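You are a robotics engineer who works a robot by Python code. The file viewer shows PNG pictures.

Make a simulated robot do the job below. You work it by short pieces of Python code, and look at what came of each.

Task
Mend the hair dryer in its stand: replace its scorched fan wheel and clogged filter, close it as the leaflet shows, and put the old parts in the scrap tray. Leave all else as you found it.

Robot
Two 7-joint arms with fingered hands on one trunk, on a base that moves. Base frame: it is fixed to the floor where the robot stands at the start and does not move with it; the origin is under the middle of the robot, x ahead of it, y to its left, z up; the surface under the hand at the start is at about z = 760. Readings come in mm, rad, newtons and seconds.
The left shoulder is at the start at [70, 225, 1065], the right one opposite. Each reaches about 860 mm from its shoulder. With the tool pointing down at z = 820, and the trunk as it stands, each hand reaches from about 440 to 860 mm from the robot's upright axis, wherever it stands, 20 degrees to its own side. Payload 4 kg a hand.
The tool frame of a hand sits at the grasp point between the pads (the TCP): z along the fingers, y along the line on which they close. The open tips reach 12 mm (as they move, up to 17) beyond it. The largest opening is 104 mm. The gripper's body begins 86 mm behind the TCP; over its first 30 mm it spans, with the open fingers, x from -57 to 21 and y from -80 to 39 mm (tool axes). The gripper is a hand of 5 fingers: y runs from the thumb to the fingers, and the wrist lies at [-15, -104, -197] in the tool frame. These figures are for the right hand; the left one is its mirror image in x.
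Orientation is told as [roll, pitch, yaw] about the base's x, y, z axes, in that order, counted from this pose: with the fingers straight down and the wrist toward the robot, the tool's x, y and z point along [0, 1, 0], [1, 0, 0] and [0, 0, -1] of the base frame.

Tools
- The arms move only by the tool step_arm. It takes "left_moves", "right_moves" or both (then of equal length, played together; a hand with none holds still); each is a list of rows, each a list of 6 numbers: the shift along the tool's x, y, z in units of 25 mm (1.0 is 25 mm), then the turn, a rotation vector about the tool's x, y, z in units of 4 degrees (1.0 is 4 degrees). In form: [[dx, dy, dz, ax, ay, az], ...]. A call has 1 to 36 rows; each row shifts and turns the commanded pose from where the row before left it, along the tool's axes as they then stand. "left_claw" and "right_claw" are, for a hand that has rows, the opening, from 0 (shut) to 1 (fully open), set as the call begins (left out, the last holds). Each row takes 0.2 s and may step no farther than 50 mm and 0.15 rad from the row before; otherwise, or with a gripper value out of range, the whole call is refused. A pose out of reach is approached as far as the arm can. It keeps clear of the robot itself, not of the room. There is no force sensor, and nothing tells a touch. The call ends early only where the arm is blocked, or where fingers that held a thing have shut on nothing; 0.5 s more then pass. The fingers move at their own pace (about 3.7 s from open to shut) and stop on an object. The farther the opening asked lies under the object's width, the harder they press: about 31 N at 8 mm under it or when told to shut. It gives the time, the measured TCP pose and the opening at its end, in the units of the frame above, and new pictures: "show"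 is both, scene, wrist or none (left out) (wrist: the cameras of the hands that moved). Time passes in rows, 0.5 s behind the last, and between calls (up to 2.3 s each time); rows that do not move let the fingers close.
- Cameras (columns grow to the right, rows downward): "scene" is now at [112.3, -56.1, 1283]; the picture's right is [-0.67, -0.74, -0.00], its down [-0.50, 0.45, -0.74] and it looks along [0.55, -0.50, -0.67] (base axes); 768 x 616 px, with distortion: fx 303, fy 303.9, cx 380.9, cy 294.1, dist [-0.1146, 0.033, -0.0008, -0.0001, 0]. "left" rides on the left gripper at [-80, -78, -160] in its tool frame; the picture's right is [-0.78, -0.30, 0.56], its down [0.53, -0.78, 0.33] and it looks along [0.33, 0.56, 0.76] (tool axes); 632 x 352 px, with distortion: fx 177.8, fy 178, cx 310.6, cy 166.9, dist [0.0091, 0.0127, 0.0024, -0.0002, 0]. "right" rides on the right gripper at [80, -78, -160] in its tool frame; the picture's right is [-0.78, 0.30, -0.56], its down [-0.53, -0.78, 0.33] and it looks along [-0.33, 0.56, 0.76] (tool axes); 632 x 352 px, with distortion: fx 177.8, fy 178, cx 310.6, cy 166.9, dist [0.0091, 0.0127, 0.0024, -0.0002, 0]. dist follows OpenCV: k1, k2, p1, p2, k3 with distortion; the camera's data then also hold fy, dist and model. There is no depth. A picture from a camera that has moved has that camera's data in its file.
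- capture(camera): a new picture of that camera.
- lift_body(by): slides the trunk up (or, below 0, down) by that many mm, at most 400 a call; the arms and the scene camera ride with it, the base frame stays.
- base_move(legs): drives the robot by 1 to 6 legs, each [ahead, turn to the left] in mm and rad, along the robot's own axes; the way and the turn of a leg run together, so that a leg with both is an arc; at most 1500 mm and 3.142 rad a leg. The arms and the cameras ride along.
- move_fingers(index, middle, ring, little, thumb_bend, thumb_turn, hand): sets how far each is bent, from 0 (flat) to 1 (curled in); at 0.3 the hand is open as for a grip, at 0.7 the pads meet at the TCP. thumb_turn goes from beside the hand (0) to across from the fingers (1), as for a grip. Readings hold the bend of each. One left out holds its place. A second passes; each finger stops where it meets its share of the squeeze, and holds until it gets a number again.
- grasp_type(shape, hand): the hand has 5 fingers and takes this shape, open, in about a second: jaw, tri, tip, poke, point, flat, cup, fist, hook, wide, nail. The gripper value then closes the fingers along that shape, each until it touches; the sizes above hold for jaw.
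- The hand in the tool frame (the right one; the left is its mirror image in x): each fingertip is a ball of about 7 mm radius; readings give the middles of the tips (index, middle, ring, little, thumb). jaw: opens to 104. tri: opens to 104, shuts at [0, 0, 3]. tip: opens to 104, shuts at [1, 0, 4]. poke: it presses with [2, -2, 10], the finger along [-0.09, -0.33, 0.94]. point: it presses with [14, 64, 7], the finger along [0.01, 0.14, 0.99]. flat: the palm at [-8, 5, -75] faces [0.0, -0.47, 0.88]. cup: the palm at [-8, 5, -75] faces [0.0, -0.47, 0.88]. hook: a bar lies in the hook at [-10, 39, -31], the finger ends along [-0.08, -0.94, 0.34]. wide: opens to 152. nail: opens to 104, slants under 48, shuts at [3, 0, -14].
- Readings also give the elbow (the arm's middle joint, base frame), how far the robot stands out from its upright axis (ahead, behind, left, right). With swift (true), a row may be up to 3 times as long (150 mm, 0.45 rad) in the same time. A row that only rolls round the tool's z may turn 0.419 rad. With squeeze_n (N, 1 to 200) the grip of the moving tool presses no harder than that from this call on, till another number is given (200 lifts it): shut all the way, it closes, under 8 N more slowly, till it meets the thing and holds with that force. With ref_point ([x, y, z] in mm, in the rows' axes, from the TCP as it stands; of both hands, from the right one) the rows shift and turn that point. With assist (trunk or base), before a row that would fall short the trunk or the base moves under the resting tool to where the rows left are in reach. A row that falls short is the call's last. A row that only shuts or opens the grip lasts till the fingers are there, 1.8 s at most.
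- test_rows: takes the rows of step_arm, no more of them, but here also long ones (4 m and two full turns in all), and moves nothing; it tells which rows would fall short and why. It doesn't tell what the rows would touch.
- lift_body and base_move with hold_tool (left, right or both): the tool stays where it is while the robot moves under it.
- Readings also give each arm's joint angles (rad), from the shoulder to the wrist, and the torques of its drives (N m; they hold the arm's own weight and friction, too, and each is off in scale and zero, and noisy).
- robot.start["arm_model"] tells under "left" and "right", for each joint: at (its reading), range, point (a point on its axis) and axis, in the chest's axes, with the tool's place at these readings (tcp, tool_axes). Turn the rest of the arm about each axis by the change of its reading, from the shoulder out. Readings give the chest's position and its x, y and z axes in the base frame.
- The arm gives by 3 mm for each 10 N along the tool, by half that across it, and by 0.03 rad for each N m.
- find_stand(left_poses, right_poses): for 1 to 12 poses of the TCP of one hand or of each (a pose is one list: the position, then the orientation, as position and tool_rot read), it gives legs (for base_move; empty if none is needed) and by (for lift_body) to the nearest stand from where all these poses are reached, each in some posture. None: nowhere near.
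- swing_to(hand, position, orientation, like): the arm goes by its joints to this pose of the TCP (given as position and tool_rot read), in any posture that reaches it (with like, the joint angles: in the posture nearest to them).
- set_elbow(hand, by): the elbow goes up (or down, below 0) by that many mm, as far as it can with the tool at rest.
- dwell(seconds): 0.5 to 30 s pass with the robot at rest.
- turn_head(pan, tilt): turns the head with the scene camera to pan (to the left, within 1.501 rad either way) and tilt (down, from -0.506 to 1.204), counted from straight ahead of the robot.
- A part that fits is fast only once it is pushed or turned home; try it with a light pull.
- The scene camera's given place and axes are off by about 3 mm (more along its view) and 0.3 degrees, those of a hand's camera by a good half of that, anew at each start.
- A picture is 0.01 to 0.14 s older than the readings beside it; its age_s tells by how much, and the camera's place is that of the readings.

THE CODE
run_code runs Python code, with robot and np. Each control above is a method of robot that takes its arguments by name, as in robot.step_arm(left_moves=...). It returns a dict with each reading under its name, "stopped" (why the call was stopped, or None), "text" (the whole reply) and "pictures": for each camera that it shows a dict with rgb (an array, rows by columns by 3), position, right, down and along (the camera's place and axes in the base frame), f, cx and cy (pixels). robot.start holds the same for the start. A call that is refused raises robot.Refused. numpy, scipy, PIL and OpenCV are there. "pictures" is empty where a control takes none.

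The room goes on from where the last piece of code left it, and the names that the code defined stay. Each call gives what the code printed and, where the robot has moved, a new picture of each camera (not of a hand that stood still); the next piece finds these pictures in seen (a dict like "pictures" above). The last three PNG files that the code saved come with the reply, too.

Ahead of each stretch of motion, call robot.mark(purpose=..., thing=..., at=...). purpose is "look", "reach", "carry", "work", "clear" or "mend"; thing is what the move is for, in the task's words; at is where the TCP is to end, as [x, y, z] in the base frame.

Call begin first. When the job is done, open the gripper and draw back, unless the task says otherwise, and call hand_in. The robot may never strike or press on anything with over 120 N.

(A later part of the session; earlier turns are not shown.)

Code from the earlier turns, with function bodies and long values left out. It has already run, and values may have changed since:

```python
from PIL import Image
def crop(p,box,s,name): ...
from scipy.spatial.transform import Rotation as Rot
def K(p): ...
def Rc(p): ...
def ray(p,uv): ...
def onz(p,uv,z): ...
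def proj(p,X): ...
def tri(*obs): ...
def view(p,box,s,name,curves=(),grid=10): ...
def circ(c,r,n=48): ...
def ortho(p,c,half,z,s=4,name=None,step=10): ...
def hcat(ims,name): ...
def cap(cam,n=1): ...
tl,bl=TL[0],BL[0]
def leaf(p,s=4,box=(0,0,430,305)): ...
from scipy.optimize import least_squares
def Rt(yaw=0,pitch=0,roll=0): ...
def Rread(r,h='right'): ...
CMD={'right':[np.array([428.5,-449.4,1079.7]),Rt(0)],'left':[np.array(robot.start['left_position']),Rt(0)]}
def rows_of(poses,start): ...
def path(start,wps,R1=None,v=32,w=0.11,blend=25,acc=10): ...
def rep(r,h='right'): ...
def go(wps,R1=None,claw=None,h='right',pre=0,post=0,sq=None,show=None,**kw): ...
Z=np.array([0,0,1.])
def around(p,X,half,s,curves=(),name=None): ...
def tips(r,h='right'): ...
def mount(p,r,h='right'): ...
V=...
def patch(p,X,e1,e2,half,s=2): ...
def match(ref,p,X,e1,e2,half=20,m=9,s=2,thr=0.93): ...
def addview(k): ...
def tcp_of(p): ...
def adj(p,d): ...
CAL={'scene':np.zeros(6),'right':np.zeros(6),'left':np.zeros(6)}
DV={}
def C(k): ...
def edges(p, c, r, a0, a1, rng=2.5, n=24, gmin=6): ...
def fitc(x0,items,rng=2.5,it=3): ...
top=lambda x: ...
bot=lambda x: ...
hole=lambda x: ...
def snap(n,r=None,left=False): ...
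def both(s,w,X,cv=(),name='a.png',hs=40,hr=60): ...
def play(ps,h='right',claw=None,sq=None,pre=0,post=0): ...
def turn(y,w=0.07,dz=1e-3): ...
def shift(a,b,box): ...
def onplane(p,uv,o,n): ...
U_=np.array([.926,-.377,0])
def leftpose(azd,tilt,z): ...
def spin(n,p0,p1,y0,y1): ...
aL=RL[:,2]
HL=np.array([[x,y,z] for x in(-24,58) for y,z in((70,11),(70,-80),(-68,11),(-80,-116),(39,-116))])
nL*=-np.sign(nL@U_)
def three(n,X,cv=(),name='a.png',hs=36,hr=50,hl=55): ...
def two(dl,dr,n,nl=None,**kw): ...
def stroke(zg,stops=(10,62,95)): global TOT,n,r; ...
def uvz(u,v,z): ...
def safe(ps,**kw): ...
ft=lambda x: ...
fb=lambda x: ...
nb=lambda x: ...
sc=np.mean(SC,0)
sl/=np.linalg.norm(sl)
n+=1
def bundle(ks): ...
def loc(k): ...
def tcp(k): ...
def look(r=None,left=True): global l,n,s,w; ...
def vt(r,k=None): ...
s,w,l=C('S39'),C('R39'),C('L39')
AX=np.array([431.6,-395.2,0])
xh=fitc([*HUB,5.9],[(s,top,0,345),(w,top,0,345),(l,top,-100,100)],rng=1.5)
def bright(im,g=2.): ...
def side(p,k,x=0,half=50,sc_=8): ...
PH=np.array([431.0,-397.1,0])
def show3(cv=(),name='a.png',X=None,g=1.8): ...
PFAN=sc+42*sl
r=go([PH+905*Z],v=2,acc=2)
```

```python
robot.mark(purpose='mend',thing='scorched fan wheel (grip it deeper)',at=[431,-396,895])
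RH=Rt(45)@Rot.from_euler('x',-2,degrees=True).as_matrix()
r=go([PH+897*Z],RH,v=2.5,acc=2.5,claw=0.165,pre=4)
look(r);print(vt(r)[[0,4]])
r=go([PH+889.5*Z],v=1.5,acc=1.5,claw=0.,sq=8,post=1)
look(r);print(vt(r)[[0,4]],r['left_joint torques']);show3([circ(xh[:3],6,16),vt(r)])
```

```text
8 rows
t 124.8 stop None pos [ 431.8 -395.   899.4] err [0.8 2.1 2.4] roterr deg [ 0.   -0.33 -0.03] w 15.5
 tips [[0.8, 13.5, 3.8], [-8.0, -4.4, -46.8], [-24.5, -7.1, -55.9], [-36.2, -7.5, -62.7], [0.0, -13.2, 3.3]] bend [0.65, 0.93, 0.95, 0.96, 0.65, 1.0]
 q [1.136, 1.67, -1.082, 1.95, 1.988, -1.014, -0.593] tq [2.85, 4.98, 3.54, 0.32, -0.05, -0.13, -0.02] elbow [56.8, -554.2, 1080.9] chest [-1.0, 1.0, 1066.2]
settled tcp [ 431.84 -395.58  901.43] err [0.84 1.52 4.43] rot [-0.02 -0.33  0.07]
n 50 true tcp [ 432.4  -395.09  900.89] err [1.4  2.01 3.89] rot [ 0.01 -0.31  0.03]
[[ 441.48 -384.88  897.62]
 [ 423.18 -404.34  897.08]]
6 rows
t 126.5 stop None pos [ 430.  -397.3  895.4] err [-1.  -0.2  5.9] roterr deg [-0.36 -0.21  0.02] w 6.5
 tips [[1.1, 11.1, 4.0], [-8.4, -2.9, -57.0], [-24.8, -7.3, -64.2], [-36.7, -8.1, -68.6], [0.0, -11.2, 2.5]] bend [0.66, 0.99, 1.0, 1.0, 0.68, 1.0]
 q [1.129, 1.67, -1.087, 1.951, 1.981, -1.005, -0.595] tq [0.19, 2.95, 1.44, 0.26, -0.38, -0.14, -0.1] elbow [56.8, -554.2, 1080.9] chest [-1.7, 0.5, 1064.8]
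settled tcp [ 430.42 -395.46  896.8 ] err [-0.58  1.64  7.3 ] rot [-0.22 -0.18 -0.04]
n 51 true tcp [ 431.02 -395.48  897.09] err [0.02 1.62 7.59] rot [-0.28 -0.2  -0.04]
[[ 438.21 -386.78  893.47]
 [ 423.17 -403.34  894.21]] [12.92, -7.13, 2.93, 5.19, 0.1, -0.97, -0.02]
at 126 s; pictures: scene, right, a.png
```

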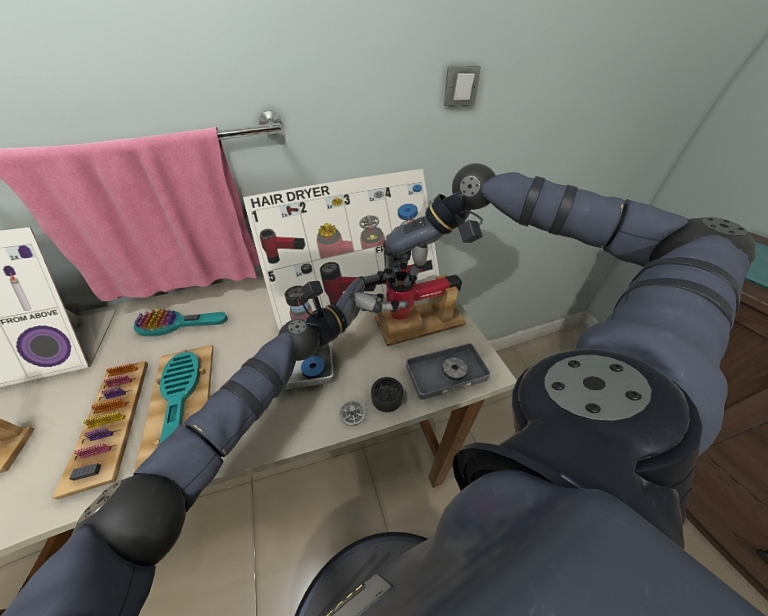

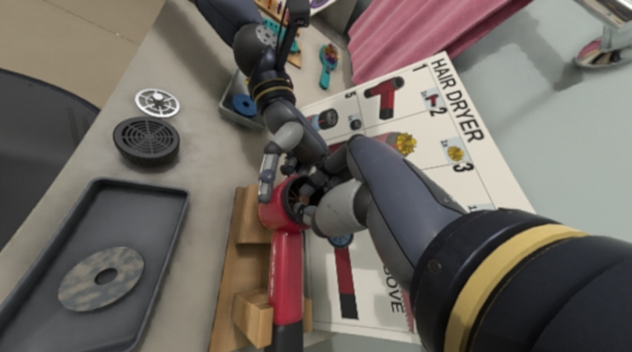

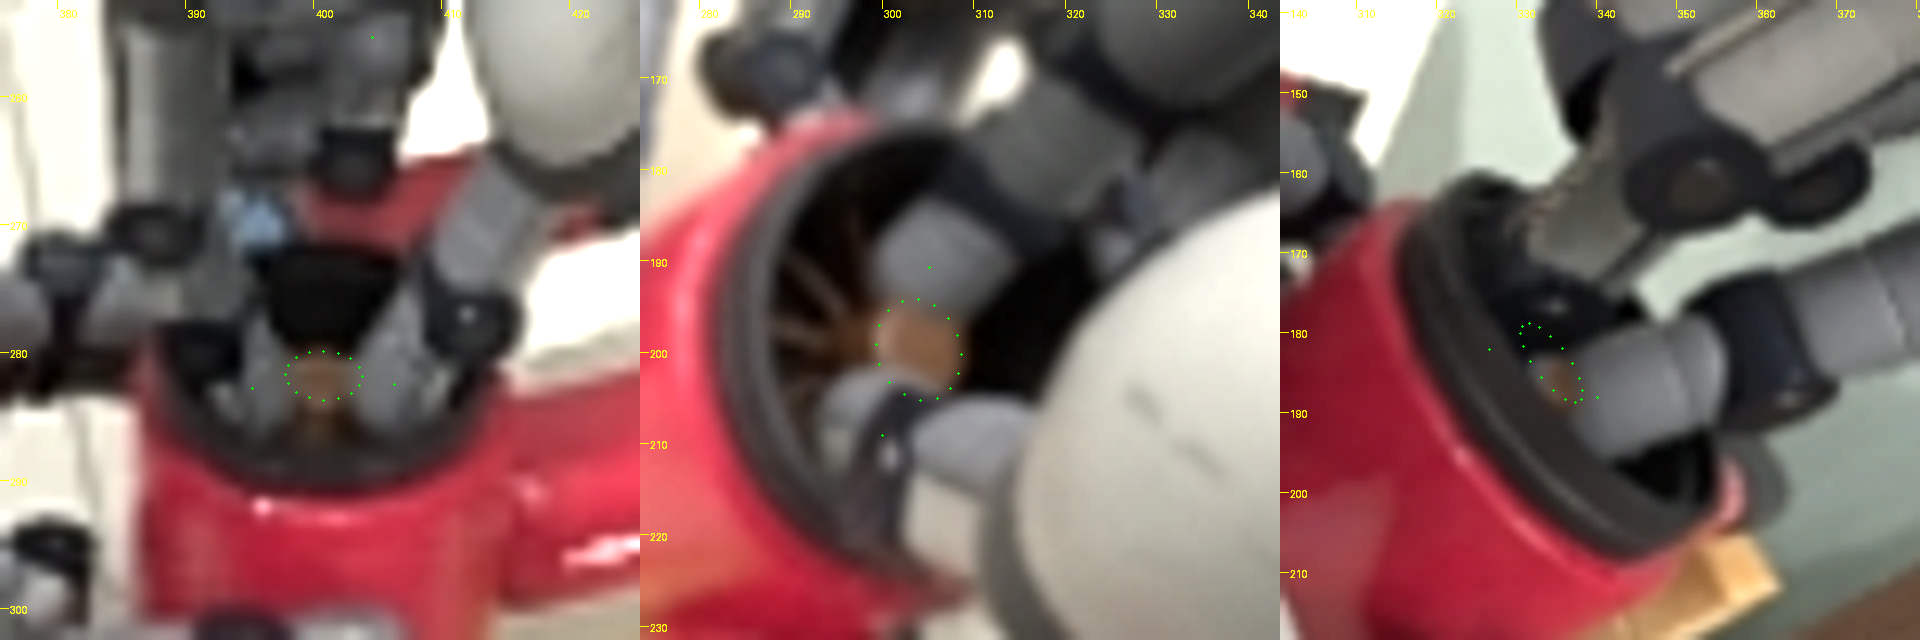

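```python
r=go(None,claw=0.,sq=24,post=3)
look(r);print(vt(r)[[0,4]])
robot.mark(purpose='carry',thing='scorched fan wheel',at=[float(PFAN[0]),float(PFAN[1]),788])
r=go([PH+[0.4,0.1,902.5]],v=2,acc=2)
look(r);print(vt(r)[[0,4]],r['left_joint torques']);show3([circ(xh[:3],6,16),vt(r)])
```

```text
3 rows
t 127.2 stop None pos [ 430.  -396.9  895. ] err [-1.   0.2  5.5] roterr deg [-0.44 -0.21  0.08] w 6.4
 tips [[0.8, 10.7, 3.5], [-8.2, -2.2, -57.7], [-25.0, -3.4, -65.3], [-36.6, -6.0, -70.0], [0.2, -10.3, 3.1]] bend [0.68, 1.0, 1.0, 1.0, 0.68, 1.0]
 q [1.129, 1.67, -1.087, 1.951, 1.981, -1.005, -0.595] tq [0.39, 3.8, 1.6, 0.36, -0.31, 0.17, -0.15] elbow [56.8, -554.2, 1080.9] chest [-1.6, 0.5, 1064.7]
settled tcp [ 430.45 -395.1   896.45] err [-0.55  2.    6.95] rot [-0.22 -0.15  0.03]
n 52 true tcp [ 430.98 -395.1   896.68] err [-0.02  2.    7.18] rot [-0.29 -0.16  0.03]
[[ 438.06 -386.9   893.53]
 [ 423.65 -402.18  893.23]]
7 rows
t 129.1 stop None pos [ 430.3 -397.1  902.9] err [-1.1 -0.1  0.4] roterr deg [-0.12 -0.04  0.09] w 4.6
 tips [[1.7, 10.6, 3.8], [-7.8, -2.1, -58.5], [-25.1, -3.5, -65.5], [-38.1, -4.9, -71.0], [0.6, -11.3, 3.0]] bend [0.66, 1.0, 1.0, 1.0, 0.68, 1.0]
 q [1.136, 1.669, -1.072, 1.948, 1.988, -1.026, -0.588] tq [6.35, 4.82, 6.91, -0.27, 0.35, 0.57, 0.06] elbow [60.9, -557.3, 1078.9] chest [-1.3, 0.3, 1066.0]
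settled tcp [ 431.57 -395.4   903.15] err [0.17 1.6  0.65] rot [ 0.02 -0.05  0.2 ]
n 53 true tcp [ 432.22 -395.52  903.29] err [0.82 1.48 0.79] rot [-0.03 -0.06  0.16]
[[ 438.58 -386.72  899.86]
 [ 423.91 -403.03  899.89]] [13.05, -6.85, 3.13, 4.39, 0.08, -0.55, 0.11]
at 129 s; pictures: scene, right, a.png
```

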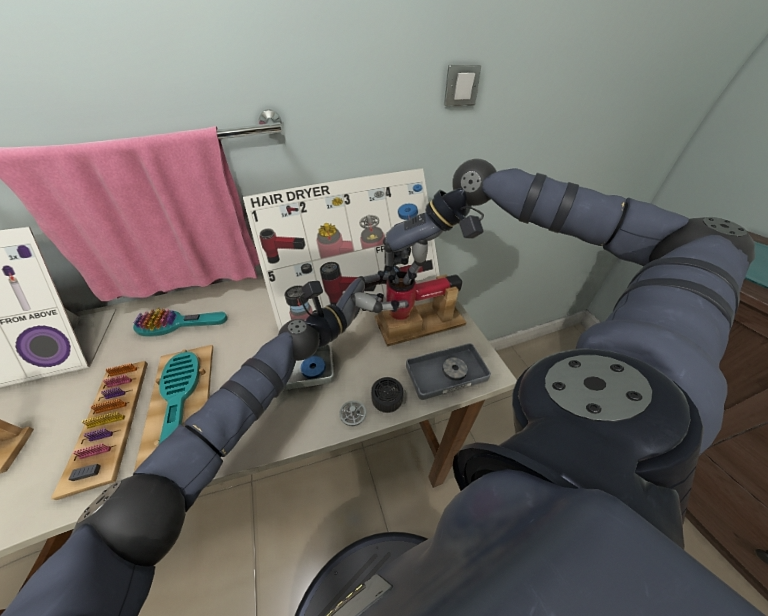

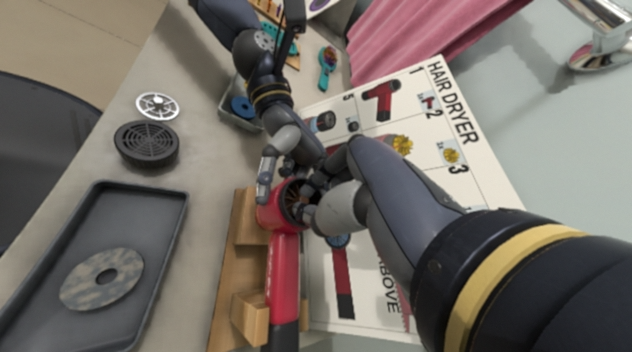

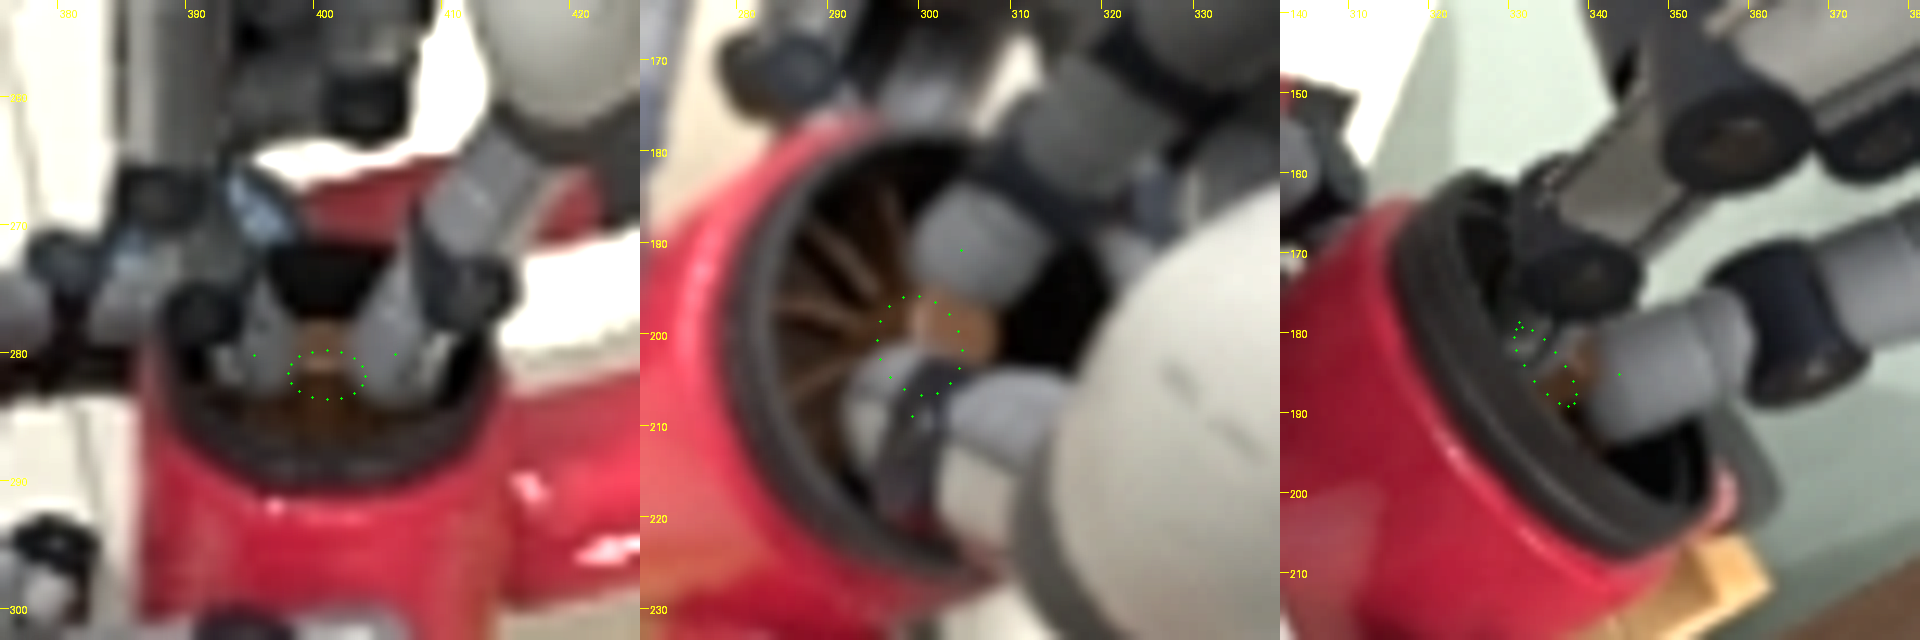

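```python
r=go([PH+[0.4,0.1,940]],v=6,acc=3)
look(r);print(vt(r)[[0,4]]);three(n,AX+915*Z,[],hs=28,hr=38,hl=48);bright(Image.open('a.png'),1.8).save('a.png')
```

```text
8 rows
t 131.0 stop None pos [ 429.9 -395.9  940.3] err [-1.5  1.1  0.3] roterr deg [-0.12 -0.04  0.09] w 6.8
 tips [[1.9, 10.5, 3.8], [-7.8, -2.1, -58.5], [-24.1, -3.9, -65.2], [-37.0, -4.4, -71.1], [0.8, -9.9, 3.1]] bend [0.67, 1.0, 1.0, 1.0, 0.68, 1.0]
 q [1.182, 1.651, -0.99, 1.932, 1.998, -1.141, -0.536] tq [6.13, 4.27, 6.33, -0.51, 0.33, 0.53, 0.05] elbow [64.6, -553.9, 1077.0] chest [-1.3, 0.3, 1066.0]
settled tcp [ 432.09 -395.59  940.81] err [0.69 1.41 0.81] rot [-0.09  0.01  0.11]
n 54 true tcp [ 431.77 -395.02  940.84] err [0.37 1.98 0.84] rot [-0.06  0.    0.13]
[[ 437.92 -386.15  937.4 ]
 [ 424.3  -401.39  937.41]]
at 131 s; pictures: scene, right, a.png
```

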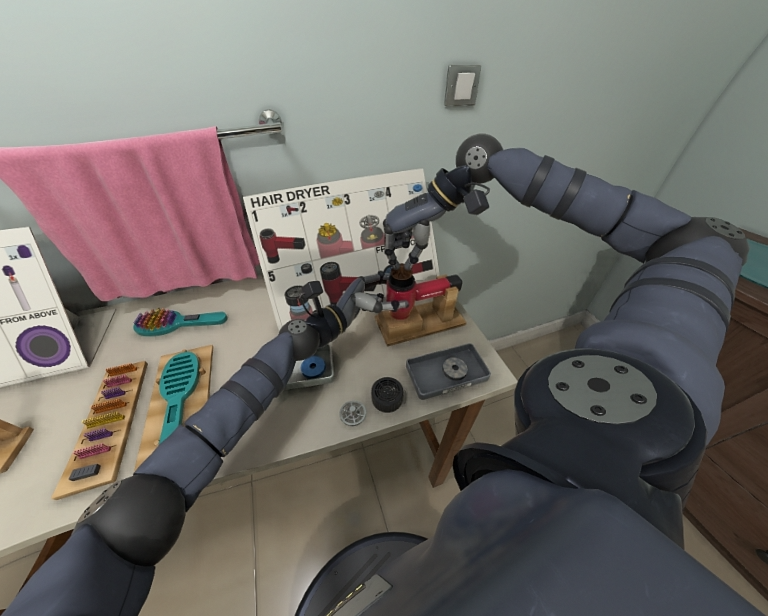

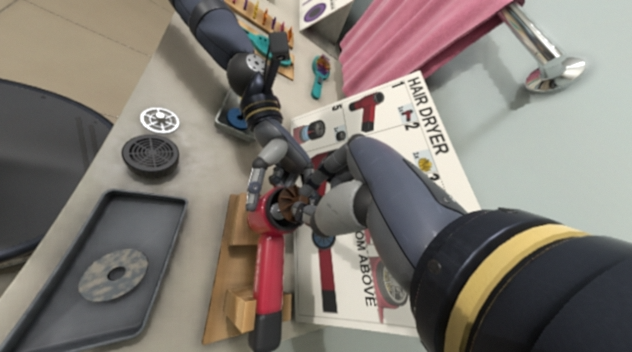

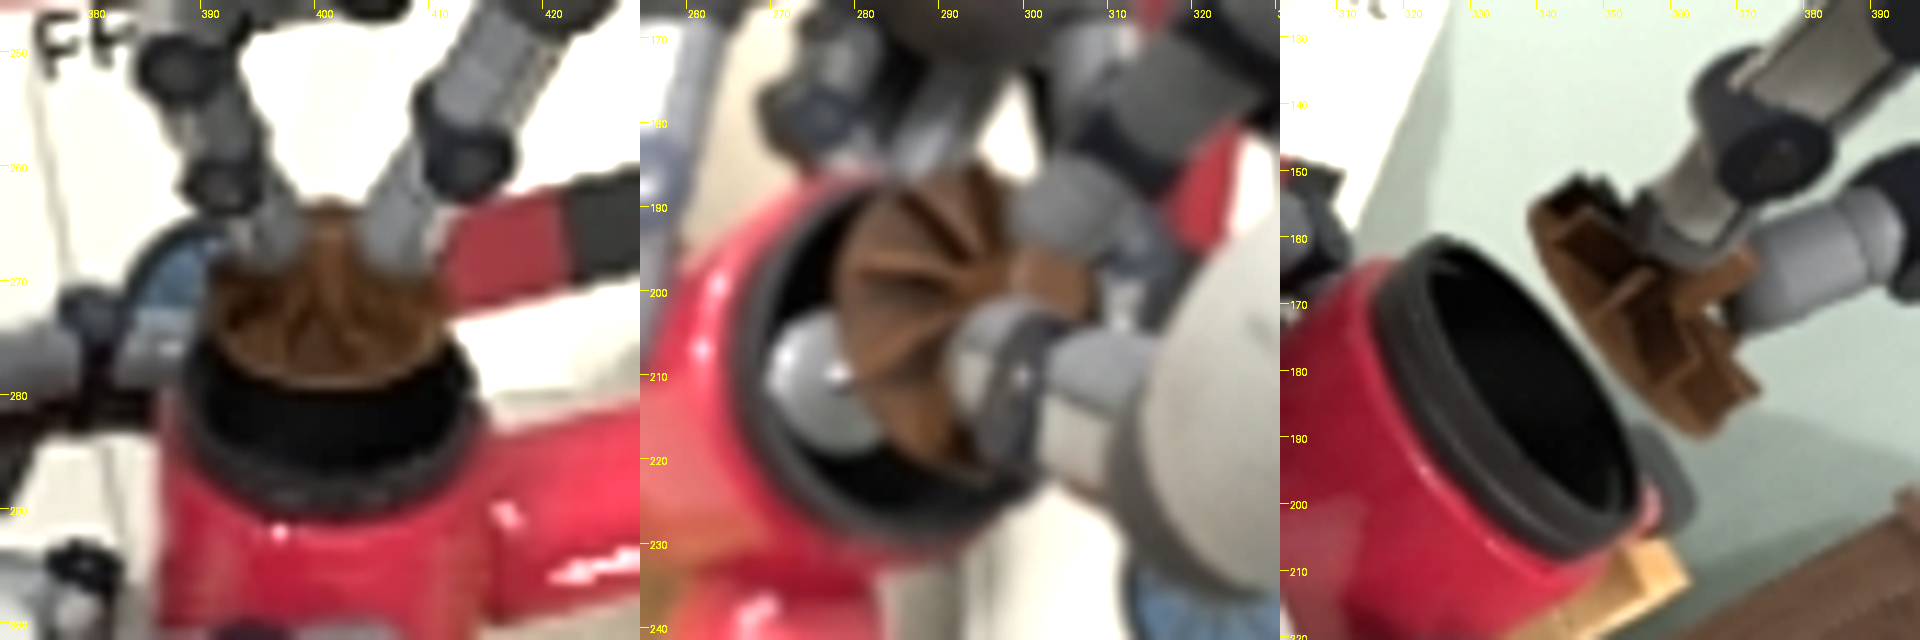

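```python
xd=fitc([431,-395,917,20.6],[(s,top,110,250),(w,top,100,260),(l,top,95,265)],rng=2)
print(tri((s,(401.3,265)),(w,(303.7,200.3))))
ps=path(CMD['right'],[PFAN+50*U_+942*Z,PFAN+830*Z,PFAN+793*Z],Rt(64)@Rot.from_euler('x',-2,degrees=True).as_matrix(),blend=45,v=28,acc=7)
r=safe(ps)
look(r);both(s,w,PFAN+775*Z,[]);bright(Image.open('a.png'),1.8).save('a.png')
hcat([bright(around(s,AX+895*Z,25,14),2.5),bright(around(l,AX+895*Z,40,9),2.5)],'b.png')
```

```text
fit [ 431.18 -394.91  915.73   19.02] [(24, -0.32, 0.35), (23, 0.37, 0.7), (14, -0.08, 1.21)]
(array([ 433.27, -395.63,  935.99]), [array([-0.1, -0.1]), array([-0.2,  0.1])])
12 rows
t 133.8 stop None pos [ 297.6 -342.5  792.4] err [ 0.27  1.31 -0.6 ] roterr deg [ 0.08 -0.1  -0.  ] w 6.8
 tips [[1.9, 10.5, 3.8], [-7.8, -2.1, -58.5], [-24.1, -3.9, -65.2], [-37.0, -4.4, -71.1], [0.8, -9.9, 3.1]] bend [0.67, 1.0, 1.0, 1.0, 0.68, 1.0]
 q [1.117, 1.904, -1.527, 2.274, 2.082, -0.747, -1.107] tq [1.25, 5.27, 4.76, 1.07, 0.32, 0.33, 0.05] elbow [-10.4, -543.7, 1106.1] chest [-1.0, 0.8, 1065.3]
settled tcp [ 296.31 -341.48  793.11] err [-1.02  2.33  0.11] rot [ 0.03 -0.02 -0.01]
n 55 true tcp [ 297.63 -341.29  793.47] err [0.3  2.52 0.47] rot [ 0.08 -0.03 -0.04]
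at 134 s; pictures: scene, right, a.png, b.png
```

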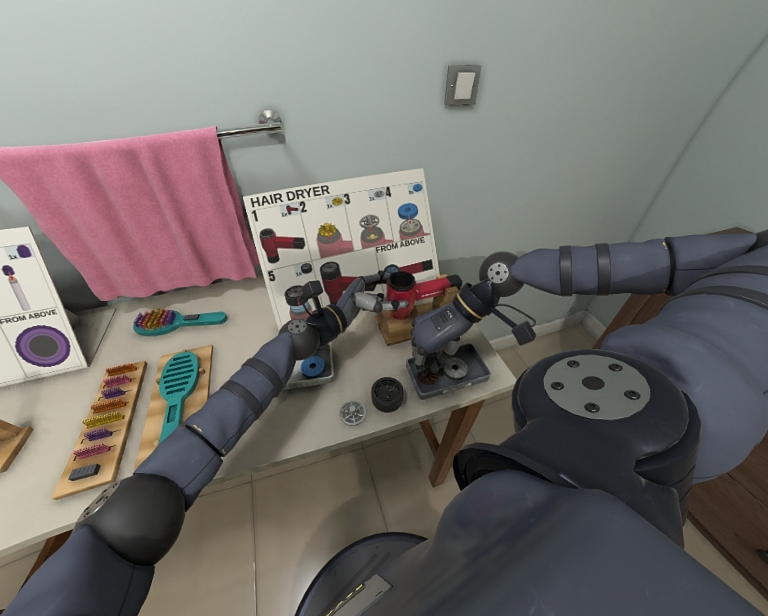

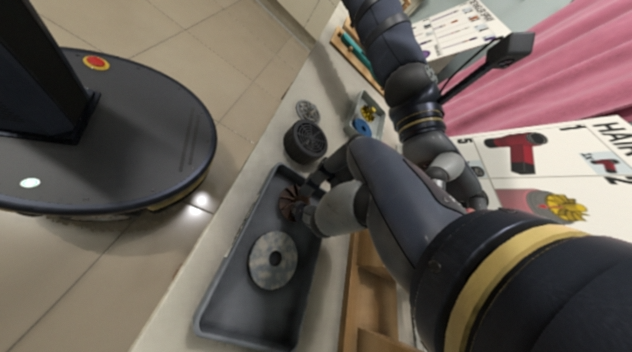

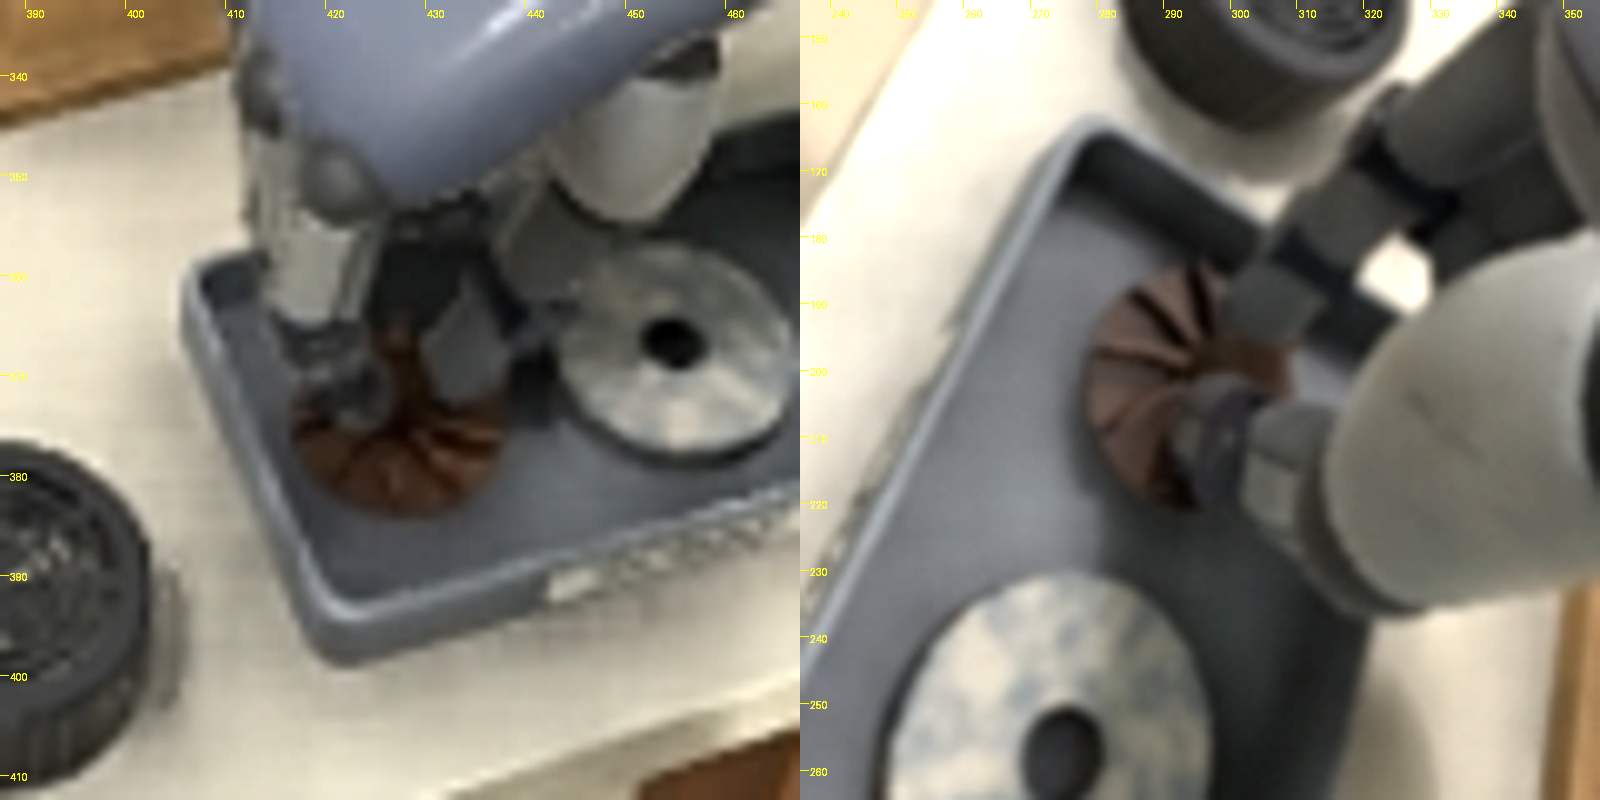

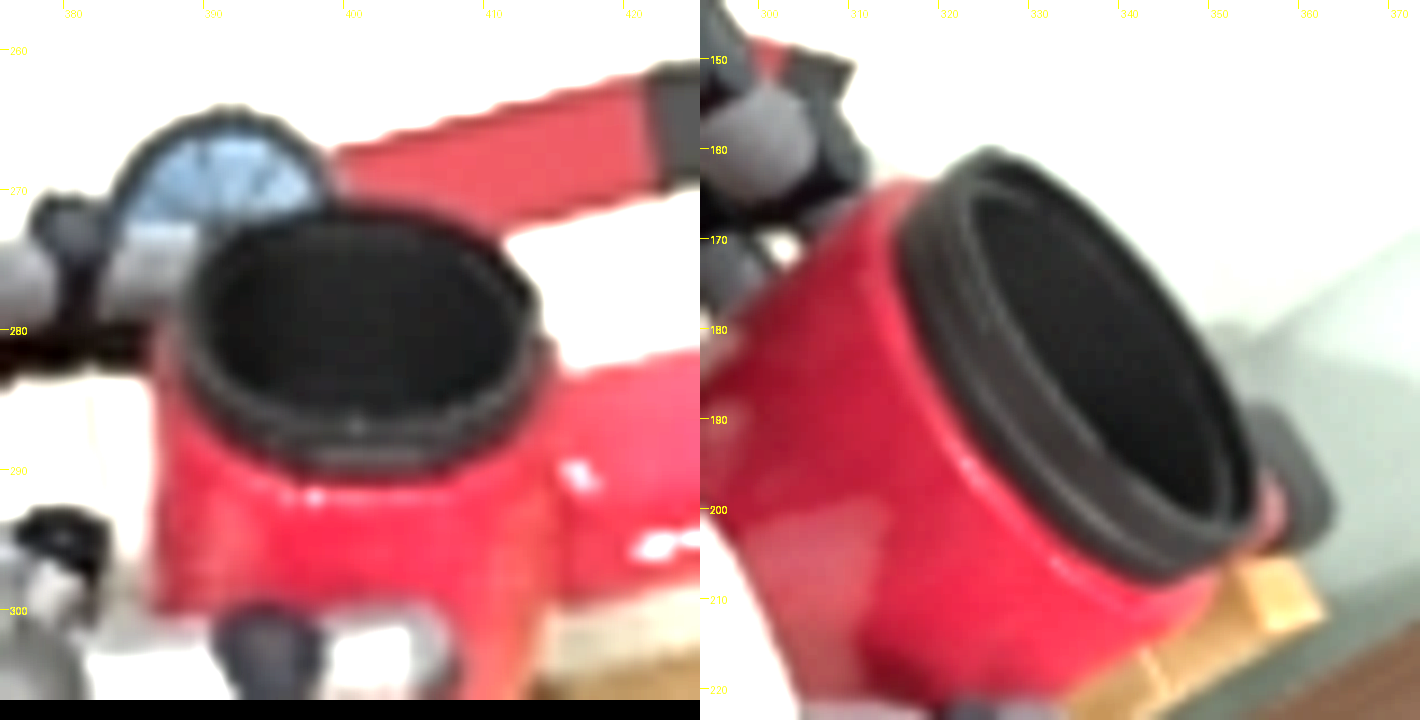

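```python
r=two([0,0,3],[0,0,-4.5],2)
robot.mark(purpose='clear',thing='scorched fan wheel and hair dryer',at=[float(PFAN[0]),float(PFAN[1]),830])
r=two([0,0,0],[0,0,0],1,left_claw=0.72,right_claw=0.26)
LP=uvz(585,205,1000)
pl=path(CMD['left'],[CMD['left'][0]-100*aL,LP],blend=50,v=36,acc=9)
pr=path(CMD['right'],[PFAN+832*Z],v=14,acc=7);pr+=[pr[-1]]*(len(pl)-len(pr))
t=robot.test_rows(left_moves=rows_of(pl,CMD['left']),right_moves=rows_of(pr,CMD['right']))['text'];print(t[:200])
print('leaflet',min(((p+HL@R.T-tl)@nL).min() for p,R in pl),len(pl))
xn=fitc([504.7,-128.8,784,5.9],[(C(k),top,0,345) for k in('S1','R1','L1','R2','R3')],rng=1.5)
xf=fitc([465,-186,774,24,6.5],[(C(k),top,-85,85) for k in('S1','R1','R2','L1','R3')]+[(C(k),hole,0,345) for k in('S1','R1','L1')],rng=1.5)
NF=np.r_[xn[:2],0]
RH2=Rt(45)@Rot.from_euler('x',-2,degrees=True).as_matrix()
pr=path(CMD['right'],[PFAN+826*Z,uvz(465,-100,832),NF+835*Z,NF+806*Z],RH2,blend=35,v=28,acc=7)
pr=[tuple(CMD['right'])]*3+pr;pl2=pl+[pl[-1]]*(len(pr)-len(pl))
print(len(pr),[round(np.linalg.norm(a[0]-b[0])) for a,b in zip(pl2,pr)])
t=robot.test_rows(left_moves=rows_of(pl2,CMD['left']),right_moves=rows_of(pr,CMD['right']))['text'];print(t[:300])
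```

```text
t 134.6 stop None pos [ 298.2 -343.8  789. ] err [0.87 0.01 0.5 ] roterr deg [ 0.08 -0.1  -0.  ] w 6.8
 tips [[1.9, 10.5, 3.8], [-7.8, -2.1, -58.5], [-24.1, -3.9, -65.2], [-37.0, -4.4, -71.1], [0.8, -9.9, 3.1]] bend [0.67, 1.0, 1.0, 1.0, 0.68, 1.0]
 q [1.114, 1.899, -1.534, 2.269, 2.08, -0.738, -1.114] tq [1.2, 5.29, 4.76, 1.35, 0.43, 0.3, 0.04] elbow [-9.1, -543.7, 1102.3] chest [-0.7, 0.5, 1065.3]
t 134.6 stop None pos [ 432.9 -395.4  865.9] err [ 0.09 -1.14  1.03] roterr deg [-0.5  -0.28 -0.12] w 45.6
 tips [[-8.6, 32.9, 4.2], [8.6, 33.5, 3.7], [24.8, -5.1, -65.8], [37.0, -5.7, -71.3], [-3.3, -33.7, 3.2]] bend [0.5, 0.5, 1.0, 1.0, 0.55, 0.98]
 q [1.005, -0.298, -1.386, 0.935, 2.388, -0.335, 0.01] tq [15.5, -7.71, 4.26, 4.98, 0.46, -0.33, 0.23] elbow [331.7, 107.7, 901.1] chest [-0.7, 0.5, 1065.3]
t 136.3 stop None pos [ 298.1 -343.7  789.1] err [0.77 0.11 0.6 ] roterr deg [ 0.08 -0.1  -0.  ] w 24.5
 tips [[-0.1, 21.1, 3.5], [-8.7, -3.9, -46.6], [-25.6, -8.5, -56.2], [-35.8, -6.8, -62.0], [-0.1, -21.5, 2.9]] bend [0.59, 0.93, 0.95, 0.96, 0.61, 1.0]
 q [1.114, 1.899, -1.534, 2.269, 2.079, -0.738, -1.114] tq [1.46, 4.93, 4.81, 1.26, 0.42, 0.3, 0.05] elbow [-9.4, -545.6, 1106.0] chest [-0.8, 0.5, 1065.3]
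t 136.3 stop None pos [ 433.1 -396.3  866.1] err [ 0.29 -2.04  1.23] roterr deg [-0.21  0.14 -0.07] w 75.5
 tips [[-9.3, 44.7, 3.6], [7.8, 44.6, 4.0], [24.8, -7.2, -56.4], [35.9, -8.7, -62.6], [0.0, -45.8, 3.0]] bend [0.41, 0.41, 0.96, 0.96, 0.42, 0.99]
 q [1.011, -0.297, -1.395, 0.935, 2.389, -0.333, 0.024] tq [16.33, -7.9, 5.27, 5.54, 0.5, 0.25, 0.07] elbow [333.7, 110.4, 903.1] chest [-0.8, 0.5, 1065.3]
every row is in reach
left fingertips at the last pose, as now bent (base frame): [[652.0, -61.0, 1008.0], [653.0, -59.0, 991.0], [646.0, 21.0, 982.0], [649.0, 27.0, 972.0], [579.0, -7.0, 1000.0]]
rig
leaflet 9.765905703802353 16
fit [ 504.88 -128.62  784.21    5.98] [(24, 0.0, 0.13), (24, 0.0, 0.13), (24, -0.07, 0.15), (24, 0.01, 0.21), (24, -0.03, 0.31)]
fit [ 465.38 -186.19  774.56   24.1     6.49] [(24, -0.02, 0.23), (24, -0.02, 0.08), (24, 0.06, 0.14), (24, 0.09, 0.15), (24, -0.05, 0.21), (24, 0.07, 0.12), (24, -0.08, 0.07), (24, 0.02, 0.17)]
19 [166, 172, 184, 200, 217, 225, 224, 226, 229, 233, 239, 247, 254, 255, 249, 238, 231, 240, 245]
every row is in reach
left fingertips at the last pose, as now bent (base frame): [[652.0, -61.0, 1008.0], [653.0, -59.0, 991.0], [646.0, 21.0, 982.0], [649.0, 27.0, 972.0], [579.0, -7.0, 1000.0]]
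right fingertips at the last pose, as now bent (base frame): [[518.0, -113.0, 803.0], [506.0, -138.0, 8
at 136 s; pictures: scene, right, left
```

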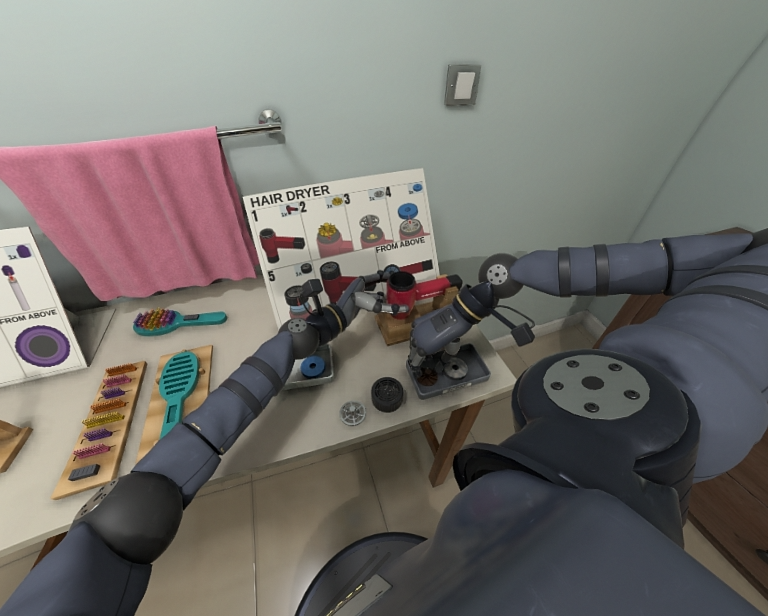

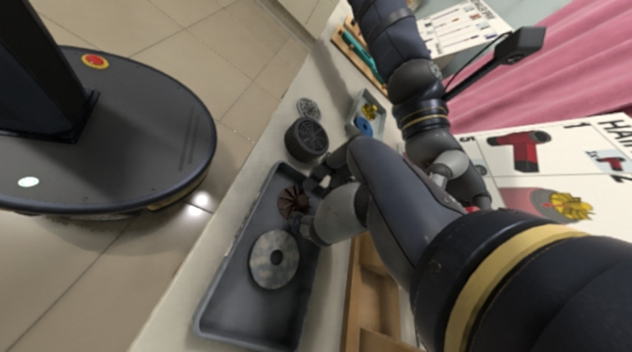

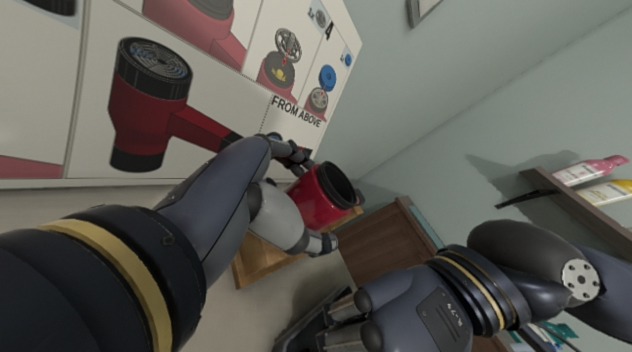

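```python
look(r);NREL=n
rim=lambda x:((x[0],x[1],901.5),x[2])
for k in (43,55,n):
    fitc([431.4,-395.5,25.8],[(C('S%d'%k),rim,-75,40),(C('L%d'%k),rim,-50,85)],rng=1.5)
robot.mark(purpose='reach',thing='new fan wheel',at=[float(NF[0]),float(NF[1]),786])
r=robot.step_arm(left_moves=rows_of(pl2,CMD['left']),right_moves=rows_of(pr,CMD['right']))
CMD['left']=list(pl2[-1]);CMD['right']=list(pr[-1]);rep(r);rep(r,'left')
look(r)
xn=fitc(xn,[(s,top,0,345),(w,top,0,345),(C('L1'),top,0,345),(C('R1'),top,0,345)],rng=1.5);print(vt(r)[[0,4]],vt(r)[[0,4]].mean(0))
both(s,w,NF+785*Z,[circ(*top(xn),16),vt(r)],hs=30,hr=40)
```

```text
settled tcp [ 297.   -342.79  790.28] err [-0.33  1.01  1.78] rot [ 0.19 -0.    0.07]
n 56 true tcp [ 297.98 -342.85  789.66] err [0.65 0.96 1.16] rot [0.16 0.04 0.02]
fit [ 431.92 -397.     25.67] [(24, -0.05, 0.13), (24, 0.02, 0.29)]
fit [ 431.4  -396.86   25.82] [(24, -0.15, 0.14), (24, 0.11, 0.33)]
fit [ 431.23 -396.93   25.85] [(24, -0.13, 0.16), (24, 0.02, 0.22)]
t 140.5 stop None pos [ 503.3 -127.6  806. ] err [-1.58  1.02  0.  ] roterr deg [-0.04  0.12  0.44] w 24.4
 tips [[-0.1, 21.1, 3.5], [-8.7, -3.9, -46.6], [-25.6, -8.5, -56.2], [-35.8, -6.8, -62.0], [-0.1, -21.5, 2.9]] bend [0.59, 0.93, 0.95, 0.96, 0.61, 1.0]
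 q [1.196, 0.934, -1.328, 2.028, 1.141, -0.96, 0.332] tq [12.42, 2.14, 6.54, 1.81, -0.35, 0.77, 0.01] elbow [270.8, -476.9, 994.8] chest [-0.7, 0.7, 1064.8]
t 140.5 stop None pos [ 618.1  -30.5 1000. ] err [-0.89  0.22  0.  ] roterr deg [-0.21  0.14 -0.07] w 75.5
 tips [[-9.3, 44.7, 3.6], [7.8, 44.6, 4.0], [24.8, -7.2, -56.4], [35.9, -8.7, -62.6], [0.0, -45.8, 3.0]] bend [0.41, 0.41, 0.95, 0.96, 0.42, 0.99]
 q [1.227, 0.361, -1.019, 1.005, 2.433, -1.051, 0.173] tq [21.45, -1.24, 6.0, 4.04, 1.09, 0.44, 0.01] elbow [370.4, 325.9, 968.9] chest [-0.7, 0.7, 1064.8]
settled tcp [ 505.48 -125.69  807.27] err [0.59 2.92 1.27] rot [0.11 0.09 0.43]
R57 few 0
n 57 true tcp [ 505.48 -125.69  807.27] err [0.59 2.92 1.27] rot [0.11 0.09 0.43]
fit [ 505.1  -127.99  784.93    5.95] [(24, -0.0, 0.26), (24, 0.05, 0.49), (24, -0.0, 0.23), (24, 0.02, 0.36)]
[[ 520.43 -110.65  804.51]
 [ 490.54 -140.99  803.61]] [ 505.48 -125.82  804.06]
at 141 s; pictures: scene, right, left, a.png
```

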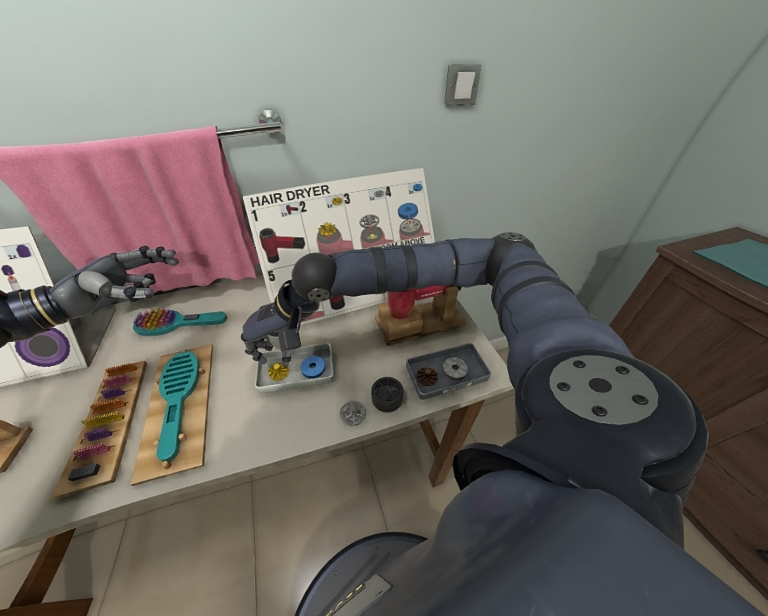

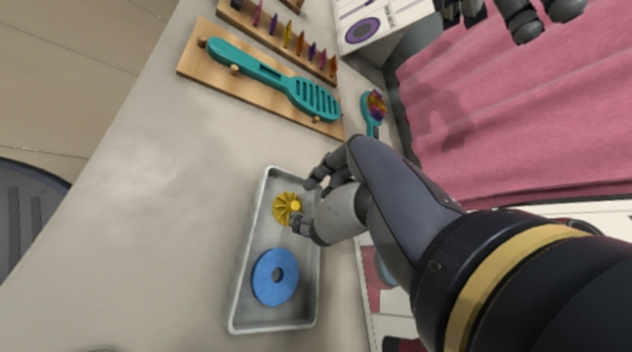

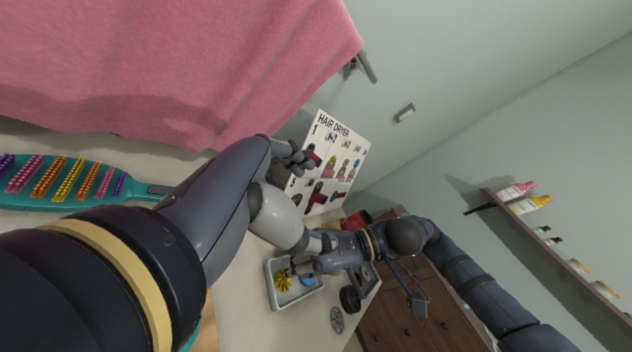

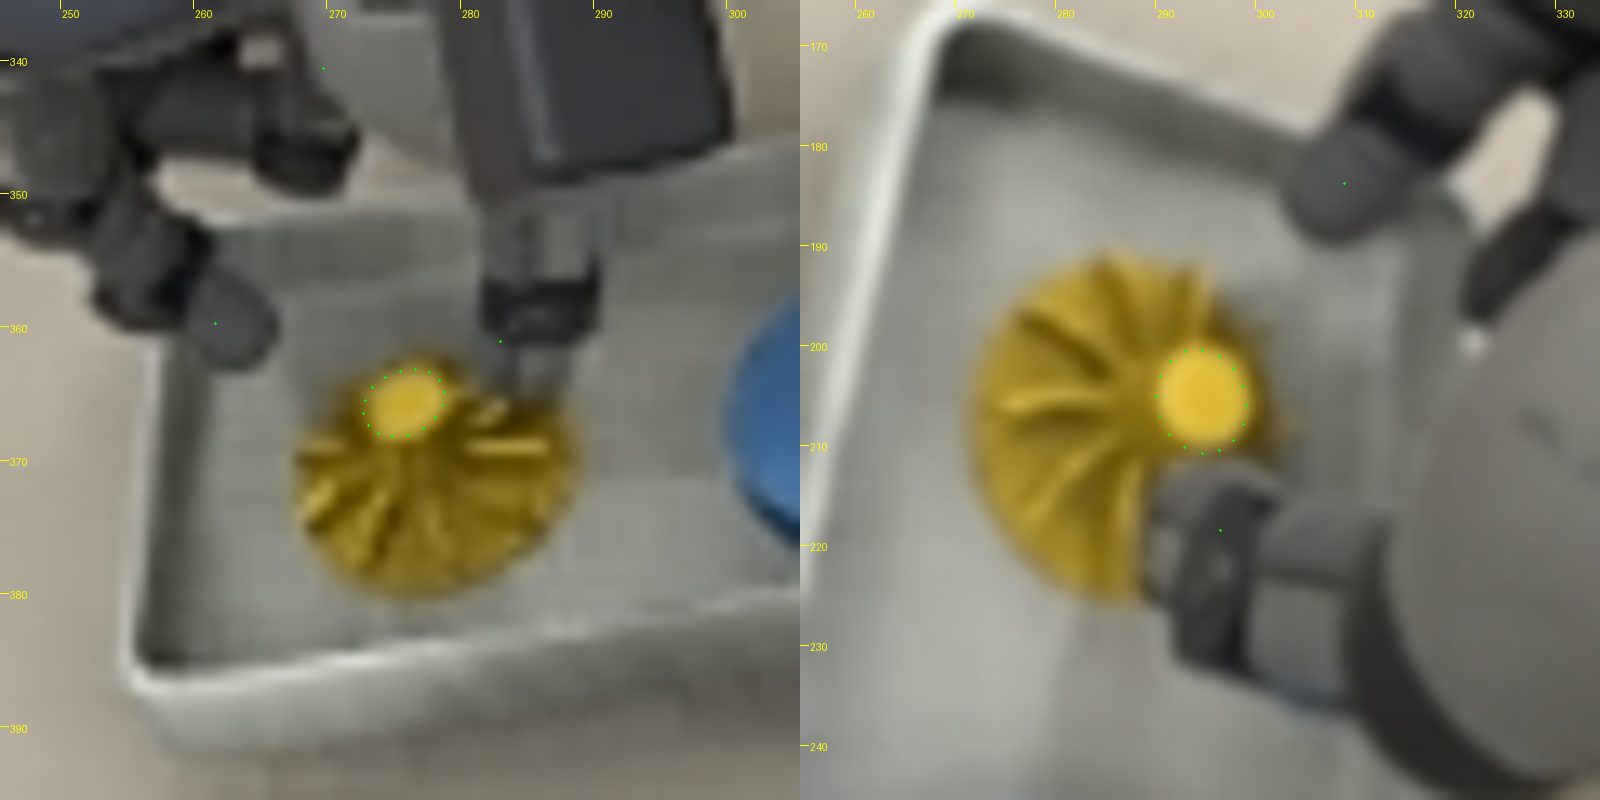

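```python
xn=np.array([504.88,-128.62,784.21,5.98])
def loc_circ(k,items):
    cam,p,_=V[k];d=DV.get(k,np.zeros(6)).copy();pv=np.array([1.]*3+[.08]*3)
    for it in range(2):
        q=adj(adj(p,d),CAL[cam]);E=[np.array([Rc(q)@ray(q,e) for e in edges(q,c,rr,a0,a1,2.5 if it==0 else 1.5)]).reshape(-1,3) for c,rr,a0,a1 in items]
        def f(d):
            q=adj(adj(p,d),CAL[cam]);o=[d/pv]
            for (c,rr,_,_),e in zip(items,E):
                D=e@Rc(q);X=q['position']+D*((c[2]-q['position'][2])/D[:,2])[:,None];o.append((np.hypot(X[:,0]-c[0],X[:,1]-c[1])-rr)/.4)
            return np.concatenate(o)
        d=least_squares(f,d,loss='soft_l1').x
    DV[k]=d;o,R=tcp(k);print('circ tcp',o,'err',o-CMD['right'][0]);return C(k)
LM=[(xn[:3],xn[3],0,345),(xf[:3],xf[3],-85,85),(xf[:3],xf[4],0,345)]
w=loc_circ('R%d'%n,LM)
o,R=tcp('R%d'%n);PIN=np.array([0.9,-0.2,3.4])
tgt=CMD['right'][0]+(np.r_[xn[:2],782.0]-(o+R@PIN));print(tgt)
r=go([tgt+8*Z,tgt],v=8,acc=4,claw=0.2)
look(r);w=loc_circ('R%d'%n,LM);o,R=tcp('R%d'%n);print('pinch - hub',o+R@PIN-xn[:3])
both(s,w,NF+785*Z,[circ(*top(xn),16),vt(r)],hs=30,hr=40)
```

```text
circ tcp [ 504.68 -126.83  806.65] err [-0.2   1.79  0.65]
[ 505.79 -130.99  784.76]
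4 rows
t 141.8 stop None pos [ 506.3 -127.6  793.4] err [0.51 3.39 8.64] roterr deg [ 0.33 -0.16  0.5 ] w 19.4
 tips [[-0.2, 18.0, 4.5], [-8.7, -3.9, -46.6], [-25.0, -6.8, -56.7], [-35.8, -6.8, -62.0], [0.8, -11.1, 1.9]] bend [0.61, 0.93, 0.95, 0.97, 0.63, 1.0]
 q [1.164, 0.934, -1.337, 2.012, 1.114, -0.923, 0.323] tq [6.82, 3.43, 0.89, 1.08, 0.06, -1.24, -0.17] elbow [265.1, -478.0, 984.6] chest [-0.1, 0.4, 1064.1]
settled tcp [ 507.2  -128.36  794.16] err [1.42 2.63 9.4 ] rot [-0.05 -0.11  0.51]
R58 few 0
n 58 true tcp [ 507.2  -128.36  794.16] err [1.42 2.63 9.4 ] rot [-0.05 -0.11  0.51]
circ tcp [ 505.91 -127.66  793.76] err [0.12 3.33 9.01]
pinch - hub [0.33 1.51 6.14]
at 143 s; pictures: scene, right, a.png
```

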